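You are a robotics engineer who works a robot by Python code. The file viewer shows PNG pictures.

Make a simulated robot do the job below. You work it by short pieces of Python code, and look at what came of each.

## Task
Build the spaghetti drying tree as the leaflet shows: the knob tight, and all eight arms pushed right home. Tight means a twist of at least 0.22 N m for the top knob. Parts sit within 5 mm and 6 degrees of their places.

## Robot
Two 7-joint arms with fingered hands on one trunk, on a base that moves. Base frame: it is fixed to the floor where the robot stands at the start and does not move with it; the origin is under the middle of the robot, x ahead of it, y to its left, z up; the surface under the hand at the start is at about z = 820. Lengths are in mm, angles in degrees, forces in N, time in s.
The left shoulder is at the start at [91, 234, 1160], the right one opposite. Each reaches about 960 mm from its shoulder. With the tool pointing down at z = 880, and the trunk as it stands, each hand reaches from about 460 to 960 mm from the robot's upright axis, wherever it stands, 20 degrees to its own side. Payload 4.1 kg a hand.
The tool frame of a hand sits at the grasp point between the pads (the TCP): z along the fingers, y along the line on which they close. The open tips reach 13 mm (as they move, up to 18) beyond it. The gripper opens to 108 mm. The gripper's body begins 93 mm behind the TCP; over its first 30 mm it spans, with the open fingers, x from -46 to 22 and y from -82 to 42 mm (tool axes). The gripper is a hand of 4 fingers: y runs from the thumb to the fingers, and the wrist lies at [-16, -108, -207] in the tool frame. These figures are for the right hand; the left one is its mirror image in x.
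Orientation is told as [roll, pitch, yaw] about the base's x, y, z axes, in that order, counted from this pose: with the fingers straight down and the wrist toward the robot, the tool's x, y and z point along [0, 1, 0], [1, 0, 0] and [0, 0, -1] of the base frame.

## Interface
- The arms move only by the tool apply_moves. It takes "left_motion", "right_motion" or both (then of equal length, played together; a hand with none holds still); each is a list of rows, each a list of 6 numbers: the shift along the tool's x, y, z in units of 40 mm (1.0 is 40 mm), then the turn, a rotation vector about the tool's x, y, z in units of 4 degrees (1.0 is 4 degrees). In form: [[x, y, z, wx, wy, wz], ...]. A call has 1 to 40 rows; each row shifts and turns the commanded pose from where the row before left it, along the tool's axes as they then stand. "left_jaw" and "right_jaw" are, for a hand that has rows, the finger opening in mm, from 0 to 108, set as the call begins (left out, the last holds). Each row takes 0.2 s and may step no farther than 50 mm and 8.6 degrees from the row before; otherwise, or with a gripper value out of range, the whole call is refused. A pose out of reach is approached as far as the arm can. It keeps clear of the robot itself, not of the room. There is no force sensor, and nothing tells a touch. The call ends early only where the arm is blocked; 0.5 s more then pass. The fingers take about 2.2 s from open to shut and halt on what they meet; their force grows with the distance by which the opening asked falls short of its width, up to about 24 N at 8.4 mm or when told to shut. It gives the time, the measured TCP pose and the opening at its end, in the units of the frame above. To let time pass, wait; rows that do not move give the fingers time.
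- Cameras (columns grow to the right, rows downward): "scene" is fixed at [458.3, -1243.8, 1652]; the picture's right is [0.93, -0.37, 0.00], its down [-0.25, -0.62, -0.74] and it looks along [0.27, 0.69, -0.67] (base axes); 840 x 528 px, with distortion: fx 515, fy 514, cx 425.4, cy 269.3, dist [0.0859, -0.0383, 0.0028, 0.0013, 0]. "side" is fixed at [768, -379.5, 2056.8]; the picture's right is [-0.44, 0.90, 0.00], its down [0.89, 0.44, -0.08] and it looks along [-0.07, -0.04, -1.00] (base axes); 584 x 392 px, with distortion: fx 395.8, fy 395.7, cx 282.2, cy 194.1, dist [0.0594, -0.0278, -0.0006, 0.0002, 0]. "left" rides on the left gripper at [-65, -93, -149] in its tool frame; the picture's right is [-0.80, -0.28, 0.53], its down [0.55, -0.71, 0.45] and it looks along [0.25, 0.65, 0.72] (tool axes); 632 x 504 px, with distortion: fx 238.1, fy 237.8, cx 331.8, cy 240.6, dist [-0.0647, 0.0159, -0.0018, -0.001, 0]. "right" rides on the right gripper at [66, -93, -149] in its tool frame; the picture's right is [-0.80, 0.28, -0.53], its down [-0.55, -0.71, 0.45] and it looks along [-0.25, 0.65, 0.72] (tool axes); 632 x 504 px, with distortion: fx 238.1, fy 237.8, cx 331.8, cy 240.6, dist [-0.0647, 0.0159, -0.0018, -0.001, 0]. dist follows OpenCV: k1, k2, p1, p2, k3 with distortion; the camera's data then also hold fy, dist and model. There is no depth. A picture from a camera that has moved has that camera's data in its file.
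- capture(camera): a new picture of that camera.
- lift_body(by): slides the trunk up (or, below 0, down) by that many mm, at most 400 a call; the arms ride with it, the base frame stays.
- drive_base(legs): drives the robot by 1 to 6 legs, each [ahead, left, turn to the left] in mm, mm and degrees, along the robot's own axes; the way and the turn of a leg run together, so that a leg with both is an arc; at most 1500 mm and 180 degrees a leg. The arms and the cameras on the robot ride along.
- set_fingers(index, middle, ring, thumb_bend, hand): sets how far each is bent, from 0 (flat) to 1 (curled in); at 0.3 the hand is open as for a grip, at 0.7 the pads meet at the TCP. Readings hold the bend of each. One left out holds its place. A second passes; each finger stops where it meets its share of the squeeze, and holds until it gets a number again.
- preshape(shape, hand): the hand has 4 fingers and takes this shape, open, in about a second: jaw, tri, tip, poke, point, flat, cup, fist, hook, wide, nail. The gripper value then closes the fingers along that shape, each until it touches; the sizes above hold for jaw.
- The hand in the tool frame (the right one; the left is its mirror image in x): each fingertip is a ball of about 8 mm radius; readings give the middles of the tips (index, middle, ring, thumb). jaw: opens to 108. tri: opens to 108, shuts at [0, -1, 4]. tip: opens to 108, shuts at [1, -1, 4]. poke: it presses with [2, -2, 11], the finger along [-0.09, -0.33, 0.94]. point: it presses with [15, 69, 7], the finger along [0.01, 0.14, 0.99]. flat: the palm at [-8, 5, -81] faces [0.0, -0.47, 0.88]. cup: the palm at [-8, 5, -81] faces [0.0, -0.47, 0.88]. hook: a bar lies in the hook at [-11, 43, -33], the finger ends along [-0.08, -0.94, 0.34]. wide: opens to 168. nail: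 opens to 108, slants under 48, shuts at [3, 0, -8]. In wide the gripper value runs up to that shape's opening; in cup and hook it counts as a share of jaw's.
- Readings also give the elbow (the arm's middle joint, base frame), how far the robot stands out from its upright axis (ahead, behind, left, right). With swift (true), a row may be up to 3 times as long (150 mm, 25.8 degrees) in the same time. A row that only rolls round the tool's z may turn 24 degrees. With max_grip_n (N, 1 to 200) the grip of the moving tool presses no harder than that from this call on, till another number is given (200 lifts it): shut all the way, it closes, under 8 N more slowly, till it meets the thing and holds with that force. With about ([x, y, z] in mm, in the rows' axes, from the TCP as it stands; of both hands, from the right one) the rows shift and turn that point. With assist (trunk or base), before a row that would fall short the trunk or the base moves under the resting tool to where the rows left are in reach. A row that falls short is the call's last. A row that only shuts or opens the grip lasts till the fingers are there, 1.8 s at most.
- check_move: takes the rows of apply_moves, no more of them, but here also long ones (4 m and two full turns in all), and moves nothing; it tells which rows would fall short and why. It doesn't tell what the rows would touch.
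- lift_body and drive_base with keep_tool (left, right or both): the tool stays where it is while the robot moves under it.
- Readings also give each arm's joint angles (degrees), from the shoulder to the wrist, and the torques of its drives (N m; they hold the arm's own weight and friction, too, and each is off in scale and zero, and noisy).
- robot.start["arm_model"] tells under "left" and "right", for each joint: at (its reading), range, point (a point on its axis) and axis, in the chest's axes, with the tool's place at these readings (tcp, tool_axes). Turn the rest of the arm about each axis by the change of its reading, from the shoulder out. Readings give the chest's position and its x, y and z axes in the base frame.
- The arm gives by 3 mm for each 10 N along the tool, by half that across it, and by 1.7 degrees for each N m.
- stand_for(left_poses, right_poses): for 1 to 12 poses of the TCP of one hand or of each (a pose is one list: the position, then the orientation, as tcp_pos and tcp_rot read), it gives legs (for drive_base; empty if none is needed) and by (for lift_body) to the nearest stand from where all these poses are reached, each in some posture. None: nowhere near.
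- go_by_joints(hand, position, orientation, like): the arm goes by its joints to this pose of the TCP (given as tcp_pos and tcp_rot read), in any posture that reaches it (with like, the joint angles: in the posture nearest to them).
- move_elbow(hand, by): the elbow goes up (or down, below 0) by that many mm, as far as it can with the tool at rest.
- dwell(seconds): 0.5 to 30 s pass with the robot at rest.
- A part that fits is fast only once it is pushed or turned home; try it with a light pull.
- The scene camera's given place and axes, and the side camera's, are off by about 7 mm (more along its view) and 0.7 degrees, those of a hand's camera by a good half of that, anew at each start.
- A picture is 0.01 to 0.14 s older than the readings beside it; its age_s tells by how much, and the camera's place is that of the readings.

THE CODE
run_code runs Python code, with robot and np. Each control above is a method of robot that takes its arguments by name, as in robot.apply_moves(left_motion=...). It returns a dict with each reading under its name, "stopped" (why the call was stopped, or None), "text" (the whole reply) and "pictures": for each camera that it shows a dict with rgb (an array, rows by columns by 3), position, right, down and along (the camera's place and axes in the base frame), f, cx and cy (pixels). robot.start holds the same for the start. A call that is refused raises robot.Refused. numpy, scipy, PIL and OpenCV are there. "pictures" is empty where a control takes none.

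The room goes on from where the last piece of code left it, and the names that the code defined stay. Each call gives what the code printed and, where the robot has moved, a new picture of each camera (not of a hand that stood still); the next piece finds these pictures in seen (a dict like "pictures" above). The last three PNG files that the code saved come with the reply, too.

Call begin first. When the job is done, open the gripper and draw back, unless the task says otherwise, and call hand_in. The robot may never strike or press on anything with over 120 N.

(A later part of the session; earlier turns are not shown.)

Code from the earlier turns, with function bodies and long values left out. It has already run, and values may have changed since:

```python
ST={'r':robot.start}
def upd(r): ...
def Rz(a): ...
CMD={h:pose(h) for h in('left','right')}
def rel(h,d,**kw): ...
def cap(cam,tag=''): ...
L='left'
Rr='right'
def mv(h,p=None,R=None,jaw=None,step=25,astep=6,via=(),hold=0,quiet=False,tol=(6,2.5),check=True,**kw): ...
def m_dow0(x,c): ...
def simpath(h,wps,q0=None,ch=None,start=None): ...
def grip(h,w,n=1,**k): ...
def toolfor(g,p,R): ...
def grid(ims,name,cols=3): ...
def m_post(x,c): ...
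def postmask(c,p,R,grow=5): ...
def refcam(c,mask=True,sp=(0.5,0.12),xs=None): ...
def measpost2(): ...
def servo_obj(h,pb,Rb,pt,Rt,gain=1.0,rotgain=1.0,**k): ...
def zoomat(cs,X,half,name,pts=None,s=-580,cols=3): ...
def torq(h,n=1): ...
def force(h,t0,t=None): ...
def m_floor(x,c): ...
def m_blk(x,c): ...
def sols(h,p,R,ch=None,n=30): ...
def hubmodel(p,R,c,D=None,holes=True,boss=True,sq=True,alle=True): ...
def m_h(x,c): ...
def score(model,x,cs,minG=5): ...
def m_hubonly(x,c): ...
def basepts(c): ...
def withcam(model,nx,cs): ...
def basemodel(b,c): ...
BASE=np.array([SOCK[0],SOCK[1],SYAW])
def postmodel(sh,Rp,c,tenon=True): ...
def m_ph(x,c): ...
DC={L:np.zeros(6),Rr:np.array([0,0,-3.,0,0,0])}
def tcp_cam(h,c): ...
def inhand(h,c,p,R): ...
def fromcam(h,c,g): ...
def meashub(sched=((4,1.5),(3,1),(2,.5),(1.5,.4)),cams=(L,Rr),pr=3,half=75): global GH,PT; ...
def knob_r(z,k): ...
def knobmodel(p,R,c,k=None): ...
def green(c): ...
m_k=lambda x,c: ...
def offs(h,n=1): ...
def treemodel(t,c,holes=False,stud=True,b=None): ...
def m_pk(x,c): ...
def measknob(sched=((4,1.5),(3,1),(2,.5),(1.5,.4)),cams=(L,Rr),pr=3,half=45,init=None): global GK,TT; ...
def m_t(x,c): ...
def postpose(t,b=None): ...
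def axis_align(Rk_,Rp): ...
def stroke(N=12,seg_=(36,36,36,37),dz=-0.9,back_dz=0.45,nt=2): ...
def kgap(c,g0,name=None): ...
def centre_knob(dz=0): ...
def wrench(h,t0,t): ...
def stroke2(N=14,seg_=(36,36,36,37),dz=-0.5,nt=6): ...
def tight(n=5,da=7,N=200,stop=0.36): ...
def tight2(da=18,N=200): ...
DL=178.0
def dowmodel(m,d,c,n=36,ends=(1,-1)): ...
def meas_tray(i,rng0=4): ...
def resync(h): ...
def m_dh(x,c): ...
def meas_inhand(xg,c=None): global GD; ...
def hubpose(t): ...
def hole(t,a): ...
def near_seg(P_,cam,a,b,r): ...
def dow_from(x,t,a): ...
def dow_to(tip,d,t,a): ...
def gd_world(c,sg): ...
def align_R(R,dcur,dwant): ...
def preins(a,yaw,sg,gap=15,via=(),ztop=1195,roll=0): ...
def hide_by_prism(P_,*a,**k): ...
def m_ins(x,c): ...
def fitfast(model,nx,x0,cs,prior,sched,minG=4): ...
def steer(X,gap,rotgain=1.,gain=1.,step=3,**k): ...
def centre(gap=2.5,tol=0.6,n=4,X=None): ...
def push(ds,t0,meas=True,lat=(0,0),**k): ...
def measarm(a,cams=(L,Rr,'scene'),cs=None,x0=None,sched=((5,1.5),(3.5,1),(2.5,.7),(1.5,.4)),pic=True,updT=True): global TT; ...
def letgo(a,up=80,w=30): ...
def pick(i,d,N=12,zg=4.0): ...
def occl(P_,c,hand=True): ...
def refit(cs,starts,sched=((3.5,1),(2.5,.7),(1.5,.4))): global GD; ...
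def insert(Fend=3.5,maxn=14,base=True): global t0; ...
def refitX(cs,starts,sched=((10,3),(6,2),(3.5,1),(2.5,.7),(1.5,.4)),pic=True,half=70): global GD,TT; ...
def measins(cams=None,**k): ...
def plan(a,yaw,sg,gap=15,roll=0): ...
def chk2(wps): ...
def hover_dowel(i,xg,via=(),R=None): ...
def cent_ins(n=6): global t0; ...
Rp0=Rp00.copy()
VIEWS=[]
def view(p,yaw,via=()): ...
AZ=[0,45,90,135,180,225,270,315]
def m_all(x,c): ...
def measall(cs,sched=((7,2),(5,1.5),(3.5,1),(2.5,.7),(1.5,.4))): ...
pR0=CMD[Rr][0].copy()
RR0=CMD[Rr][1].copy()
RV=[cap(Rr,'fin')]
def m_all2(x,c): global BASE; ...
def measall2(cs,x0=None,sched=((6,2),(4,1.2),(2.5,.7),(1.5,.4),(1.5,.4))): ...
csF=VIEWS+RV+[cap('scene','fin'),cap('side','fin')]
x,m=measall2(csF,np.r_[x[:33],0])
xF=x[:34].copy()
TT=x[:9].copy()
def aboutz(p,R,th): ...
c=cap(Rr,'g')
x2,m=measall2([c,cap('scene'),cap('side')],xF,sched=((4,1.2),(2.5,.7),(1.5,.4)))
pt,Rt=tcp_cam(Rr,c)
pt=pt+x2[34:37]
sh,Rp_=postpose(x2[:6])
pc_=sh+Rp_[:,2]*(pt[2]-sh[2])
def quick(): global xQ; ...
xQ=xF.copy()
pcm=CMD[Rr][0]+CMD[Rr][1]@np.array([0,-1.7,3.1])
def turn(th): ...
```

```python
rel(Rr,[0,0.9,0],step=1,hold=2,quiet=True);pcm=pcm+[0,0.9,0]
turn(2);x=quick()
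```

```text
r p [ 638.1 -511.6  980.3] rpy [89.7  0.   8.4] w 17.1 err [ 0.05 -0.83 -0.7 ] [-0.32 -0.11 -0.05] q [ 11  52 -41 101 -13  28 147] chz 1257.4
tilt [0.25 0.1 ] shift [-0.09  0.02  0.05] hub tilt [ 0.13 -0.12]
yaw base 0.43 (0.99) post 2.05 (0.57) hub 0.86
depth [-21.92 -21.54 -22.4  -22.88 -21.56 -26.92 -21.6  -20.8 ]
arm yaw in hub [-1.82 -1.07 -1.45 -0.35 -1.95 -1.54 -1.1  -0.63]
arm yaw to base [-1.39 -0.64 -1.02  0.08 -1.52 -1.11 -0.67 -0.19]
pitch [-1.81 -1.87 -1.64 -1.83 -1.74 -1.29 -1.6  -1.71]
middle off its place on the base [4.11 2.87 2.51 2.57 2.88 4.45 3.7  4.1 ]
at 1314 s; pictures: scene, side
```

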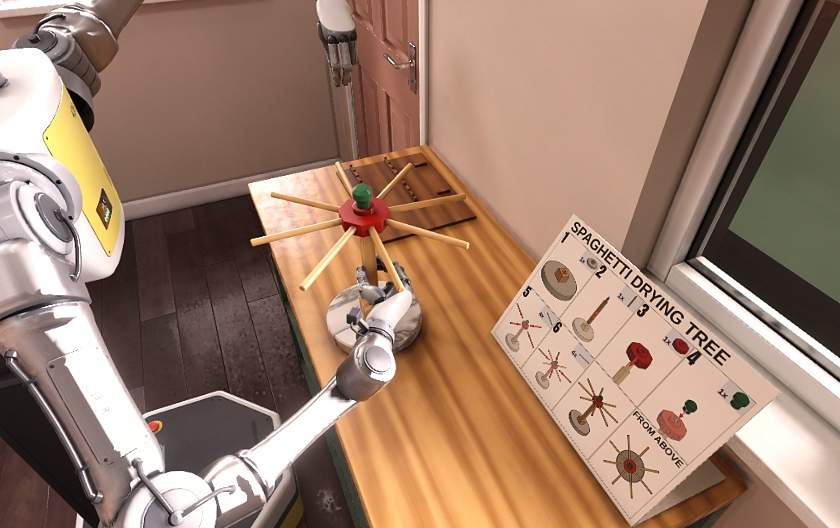

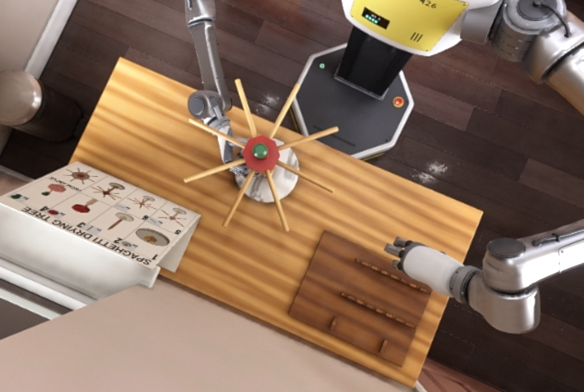

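```python
grip(Rr,0,n=3,max_grip_n=3);upd(robot.dwell(seconds=1))
grip(Rr,24,n=3);grip(Rr,34,n=2);grip(Rr,60,n=2);upd(robot.dwell(seconds=2))
x=quick()
```

```text
r p [ 638.  -511.9  980.4] rpy [89.7  0.   8.5] w 18.3 err [-0.05 -1.13 -0.6 ] [-0.32 -0.11  0.05] q [ 11  52 -41 101 -13  28 147] chz 1257.4
  tips [[8.9, 14.9, 3.5], [-9.5, 14.5, 4.8], [-27.1, -5.5, -66.9], [-1.1, -20.2, 3.3]]
r p [ 637.8 -511.8  980.5] rpy [89.6  0.   8.5] w 22.9 err [-0.25 -1.03 -0.5 ] [-0.42 -0.12  0.05] q [ 11  52 -41 101 -13  28 147] chz 1257.4
  tips [[9.7, 19.6, 3.7], [-9.3, 20.4, 5.3], [-26.7, -8.0, -61.4], [-1.1, -21.2, 2.6]]
r p [ 637.9 -511.8  980.5] rpy [89.6  0.   8.4] w 31.7 err [-0.15 -1.03 -0.5 ] [-0.42 -0.12 -0.05] q [ 11  52 -41 101 -13  28 147] chz 1257.4
  tips [[10.1, 25.6, 4.1], [-8.6, 25.2, 3.4], [-26.8, -7.5, -59.5], [-1.8, -24.3, 3.0]]
r p [ 637.8 -511.8  980.4] rpy [89.6  0.   8.4] w 56.9 err [-0.25 -1.03 -0.6 ] [-0.42 -0.12 -0.05] q [ 11  52 -41 101 -13  28 147] chz 1257.4
  tips [[10.6, 36.8, 5.2], [-9.7, 36.6, 4.2], [-26.8, -7.5, -59.5], [-4.6, -37.5, 3.5]]
tilt [0.17 0.13] shift [-0.06  0.01  0.06] hub tilt [ 0.11 -0.07]
yaw base 0.50 (0.97) post 1.84 (0.55) hub 0.57
depth [-22.36 -21.53 -23.07 -22.74 -21.7  -26.88 -21.38 -20.83]
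arm yaw in hub [-1.78 -1.02 -1.33 -0.33 -1.9  -1.5  -0.92 -0.59]
arm yaw to base [-1.71 -0.94 -1.25 -0.26 -1.83 -1.42 -0.84 -0.52]
pitch [-1.84 -1.84 -1.7  -1.85 -1.76 -1.24 -1.61 -1.68]
middle off its place on the base [4.39 3.39 3.25 2.38 3.23 4.73 3.54 4.01]
at 1323 s; pictures: scene, right, side
```

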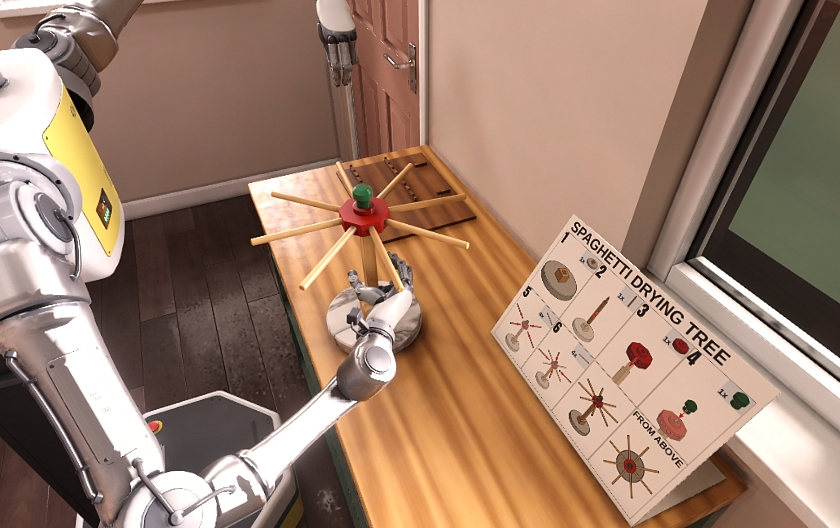

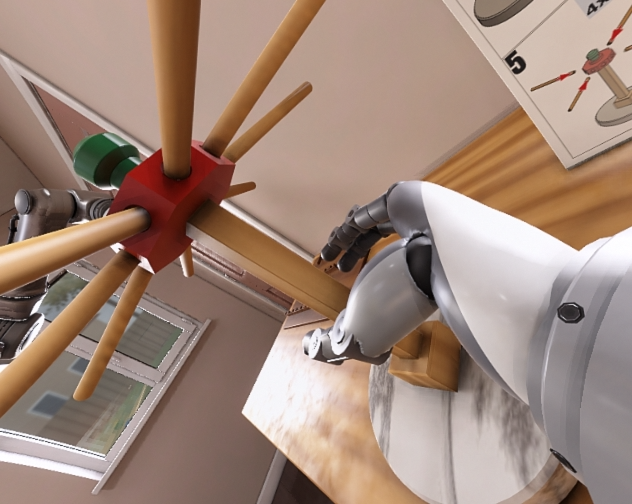

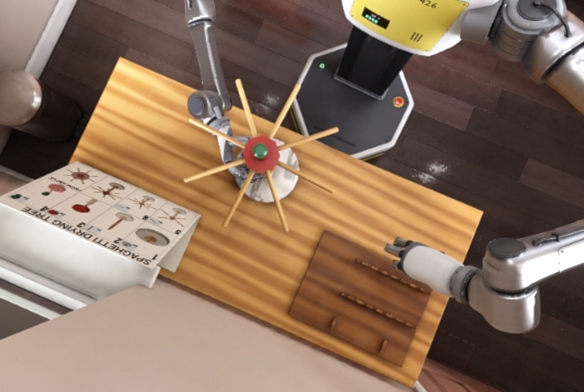

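```python
resync(Rr);pR,RR=CMD[Rr]
wp=[(pR-RR[:,2]*70,RR),(np.array([630,-700,975.]),RR),(np.array([600,-800,975.]),RR)]
simpath(Rr,wp)
RV=[]
mv(Rr,*wp[0],step=8,hold=2);upd(robot.dwell(seconds=.5));RV.append(cap(Rr,'fin'))
mv(Rr,*wp[1],step=15,hold=2);upd(robot.dwell(seconds=.5));RV.append(cap(Rr,'fin'))
mv(Rr,*wp[2],step=15,hold=2);upd(robot.dwell(seconds=.5));RV.append(cap(Rr,'fin'))
```

```text
[ 648. -581.  981.] q [ 11.  57. -39.  93. -10.  38. 147.] err 0 margin 25 elbow [ 259. -904. 1041.] wrist [ 571. -802.  966.]
[ 630. -700.  975.] q [  7.  63. -35.  82.  -5.  56. 145.] err 0 margin 26 elbow [ 236. -930. 1075.] wrist [ 553. -921.  960.]
[ 600. -800.  975.] q [  5.  67. -35.  70.  -1.  71. 144.] err 0 margin 27 elbow [ 225. -943. 1097.] wrist [  523. -1021.   960.]
r p [ 647.9 -582.   980.8] rpy [89.6  0.   8.4] w 56.9 err [-0.22 -1.21 -0.12] [-0.08  0.02 -0.03] q [ 11  57 -39  94  -9  38 146] chz 1257.4
r p [ 630.9 -698.8  977. ] rpy [89.7  0.   8.5] w 56.9 err [0.9 1.2 2. ] [0.02 0.03 0.07] q [  7  64 -35  84  -4  55 145] chz 1256.4
r p [ 599.3 -799.3  975.2] rpy [89.7  0.   8.5] w 56.9 err [-0.7  0.7  0.2] [0.02 0.03 0.07] q [  5  68 -35  72   0  70 143] chz 1256.4
at 1331 s; pictures: scene, right, side
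```

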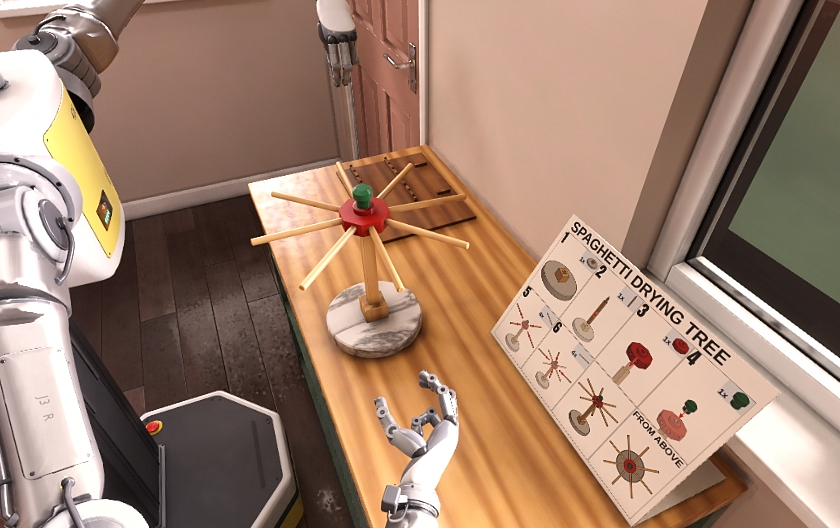

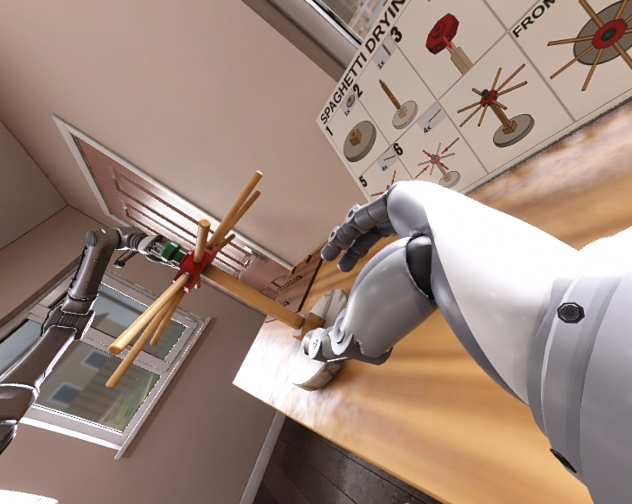

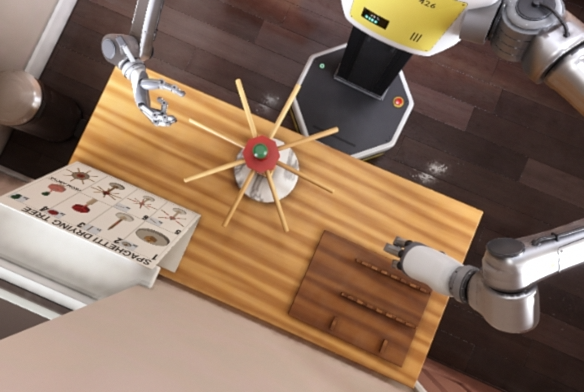

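```python
VIEWS=[]
view([700,-400,1260],-40,via=[([700,-220,1260],Rp0)])
view([745,-470,1270],-90)
view([640,-600,1260],-10)
view([520,-480,1260],-70)
view([560,-380,1260],-130)
mv(L,[680,-100,1220],Rp0,via=[([640,-230,1260],Rp0)],hold=2,quiet=True,tol=(10,3));upd(robot.dwell(seconds=3));resync(L)
csF=VIEWS+RV+[cap('scene','fin'),cap('side','fin')]
xQ[9:33:3]=-22.2
x,m=measall2(csF,xQ)
sh,Rh_=hubpose(x[:9])
zoomat(csF[:5]+[csF[6]],sh,230,'a.png',pts=lambda c:(lambda o:o[0][o[2]])(m(x,c)),s=-600)
zoomat([csF[5],csF[6],csF[-2]],sh+[0,0,35],60,'b.png',pts=lambda c:np.array([[0,0,1e5]]),s=-600)
```

```text
l p [ 697.5 -400.3 1260.4] rpy [  0.2  -0.1 -40. ] w 30.7 err [-1.03 -0.34  0.55] [-0.01  0.08 -0.03] q [ 128   50 -103  114   94  -42   55] chz 1255.1
l p [ 745.9 -471.9 1268.2] rpy [ -0.2   0.1 -90. ] w 30.7 err [ 0.36 -0.28 -0.56] [-0.01  0.03 -0.01] q [109  34 -74  76 126 -64 -25] chz 1257.0
l p [ 641.7 -600.  1262.1] rpy [ -0.3  -0.4 -10. ] w 30.7 err [ 0.6  -0.21  0.34] [-0.03 -0.07  0.01] q [ 148   16 -108   96  107  -50   95] chz 1254.0
l p [ 520.9 -477.3 1260.6] rpy [ -0.1   0.2 -70.1] w 30.7 err [-0.3   0.36 -0.28] [0.02 0.03 0.  ] q [137  47 -98 129 104 -30  42] chz 1257.2
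l p [ 557.6 -381.7 1260.2] rpy [   0.3    0.1 -130. ] w 30.7 err [-0.16  0.32 -0.69] [-0.02 -0.05 -0.01] q [105  49 -65 108 142 -73 -47] chz 1255.6
tilt [0.09 0.05] shift [ 0.14 -0.14  0.14] hub tilt [ 0.08 -0.04]
yaw base 0.30 (0.93) post 1.78 (0.39) hub 0.61
depth [-22.75 -22.3  -22.02 -21.85 -22.22 -22.12 -22.36 -22.9 ]
arm yaw in hub [-1.94 -1.03 -1.52 -0.47 -2.12 -1.69 -1.1  -0.9 ]
arm yaw to base [-1.64 -0.73 -1.22 -0.16 -1.81 -1.38 -0.79 -0.59]
pitch [-1.92 -1.92 -1.67 -1.79 -1.79 -1.52 -1.6  -1.71]
middle off its place on the base [4.02 2.98 2.91 2.28 3.32 2.78 2.76 2.79]
at 1355 s; pictures: scene, left, side, a.png, b.png
```

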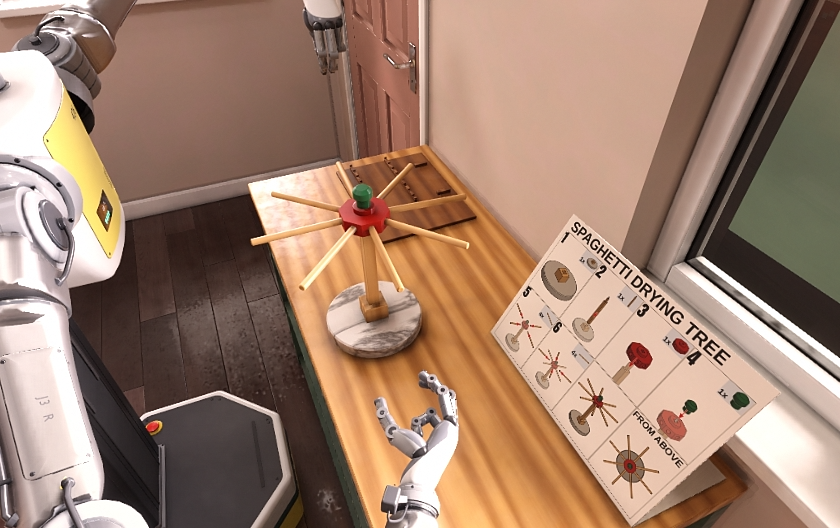

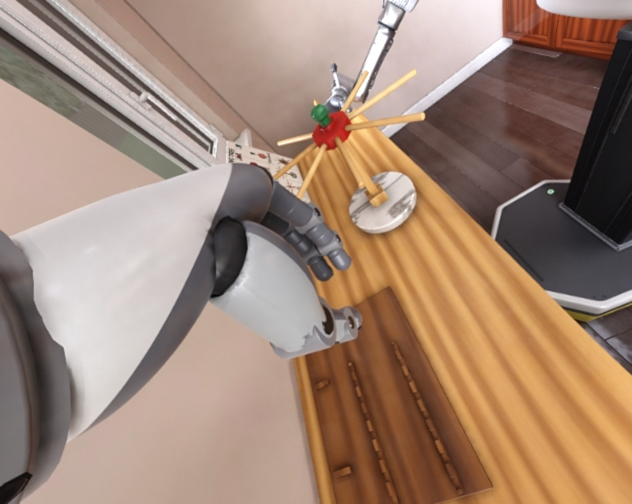

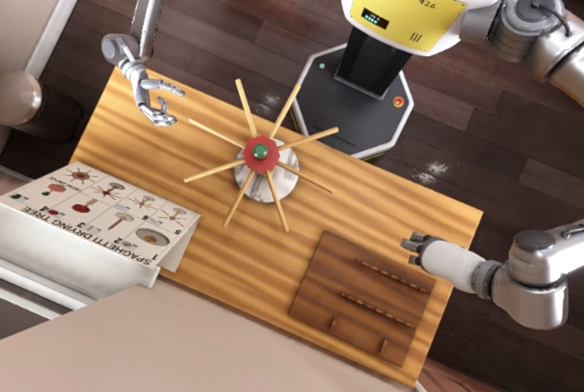

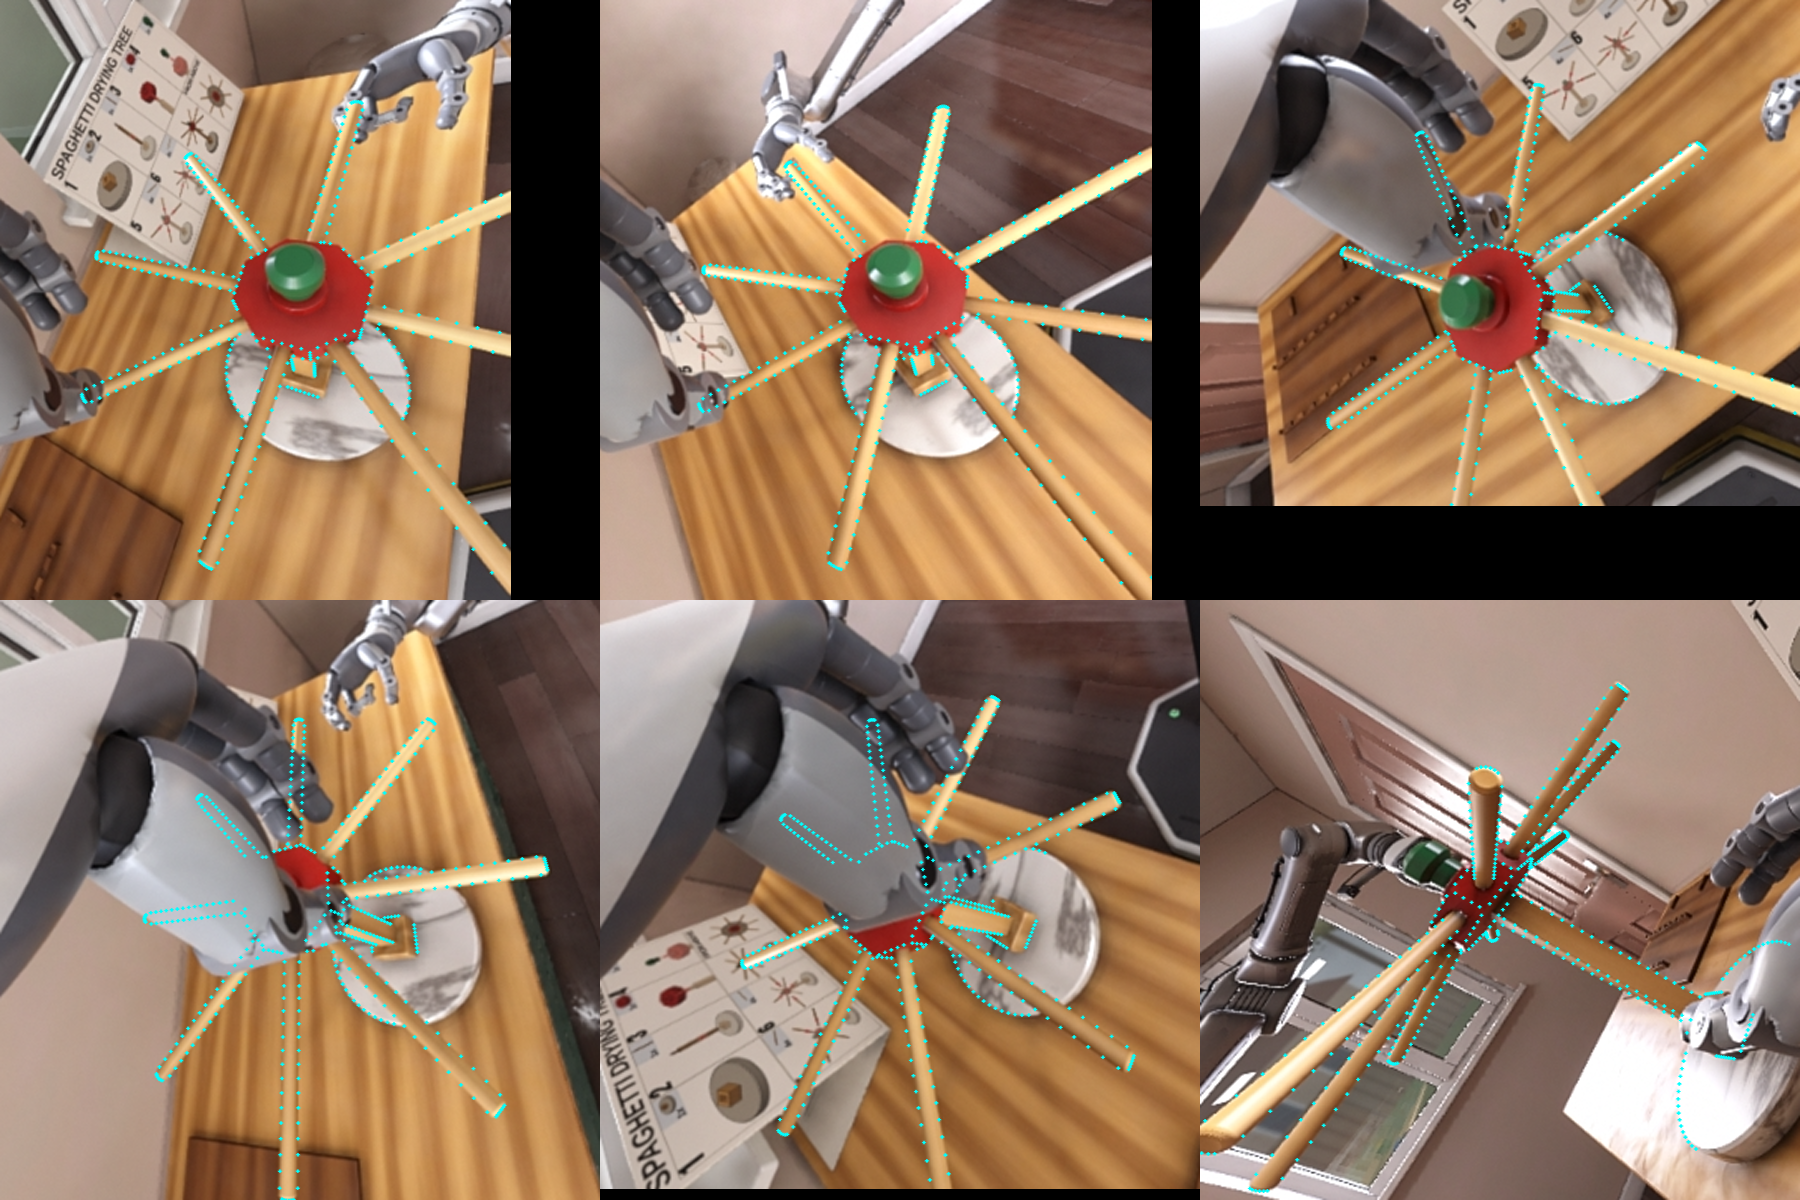

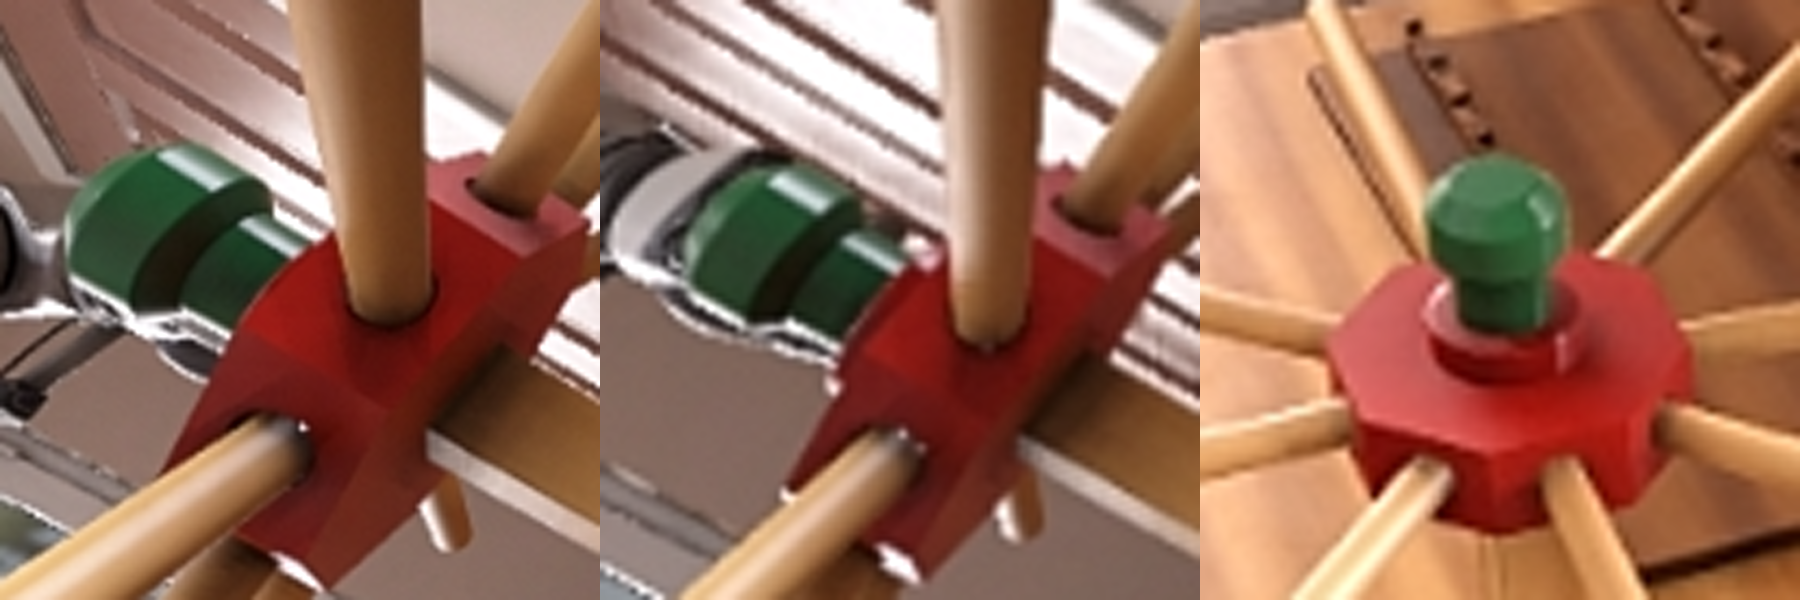

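```python
grip(L,100,n=6,max_grip_n=200);grip(Rr,100,n=6,max_grip_n=200);upd(robot.dwell(seconds=10))
from PIL import Image
a=robot.start['pictures']['scene']['rgb'];b=cap('scene')['rgb']
Image.fromarray(np.hstack([a[100:528,230:800],b[100:528,230:800]]).astype(np.uint8)).resize((1710,642),Image.LANCZOS).save('a.png')
b0=csF[-2]['rgb'].astype(float);print('tree region change since the last measure',np.abs(b.astype(float)-b0)[150:360,245:475].mean())
```

```text
l p [ 679.   -98.5 1217.7] rpy [ -0.2   0.2 -87.6] w 100.7 err [ 0.19 -0.36 -0.72] [ 0.03 -0.08 -0.03] q [ 95  81 -74 104 136 -71 -46] chz 1255.8
  tips [[-8.8, 58.3, 3.9], [8.7, 57.6, 3.3], [26.4, -7.1, -59.7], [7.0, -57.5, 2.8]]
r p [ 599.8 -800.1  974.9] rpy [89.7  0.   8.5] w 99.3 err [-0.2 -0.1 -0.1] [0.02 0.03 0.07] q [  5  68 -35  72   0  70 143] chz 1255.8
  tips [[9.9, 58.5, 4.9], [-9.0, 57.2, 4.2], [-26.8, -7.5, -59.5], [-7.6, -56.9, 1.7]]
tree region change since the last measure 0.8577156659765356
at 1370 s; pictures: scene, right, left, side, a.png
```

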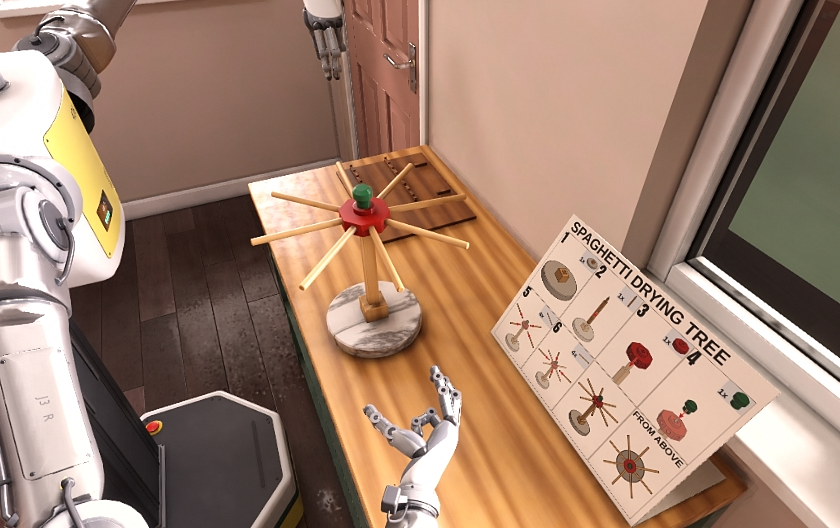

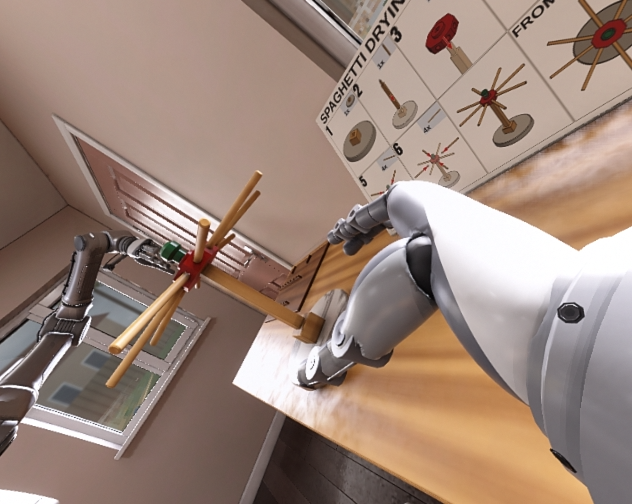

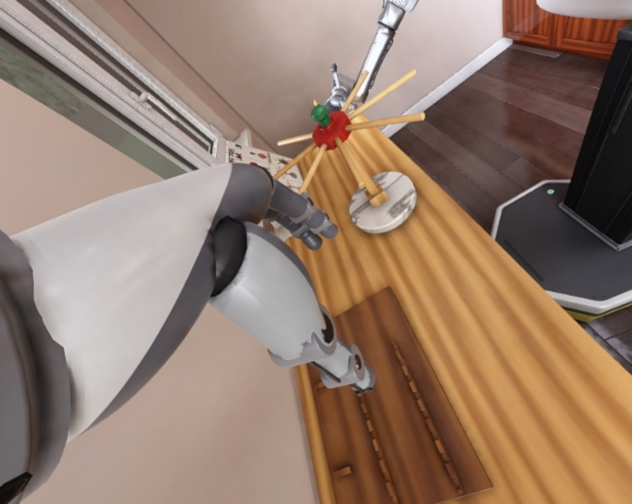

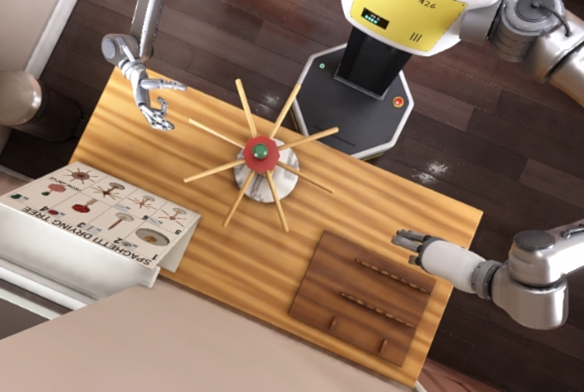

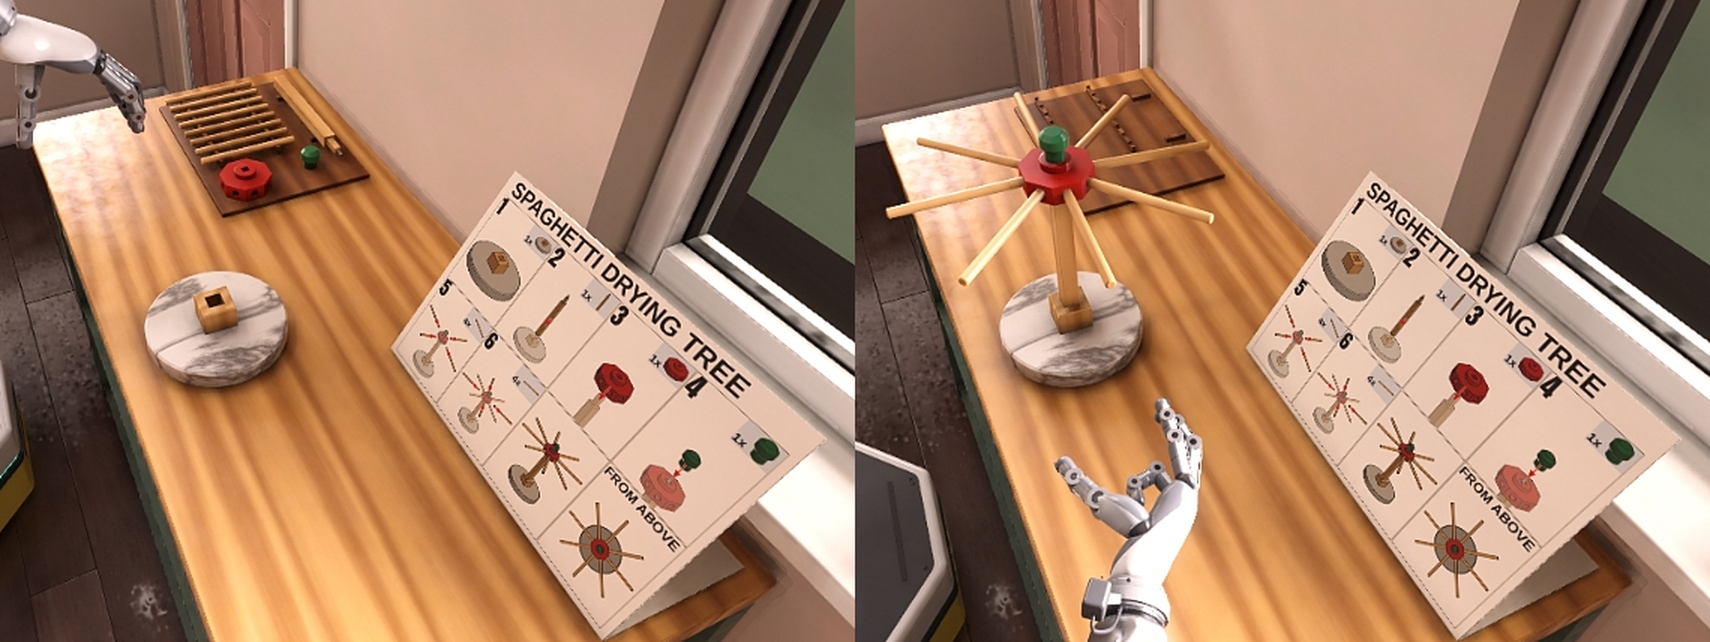

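Request:
hand_in()

```text
Handed in.
```

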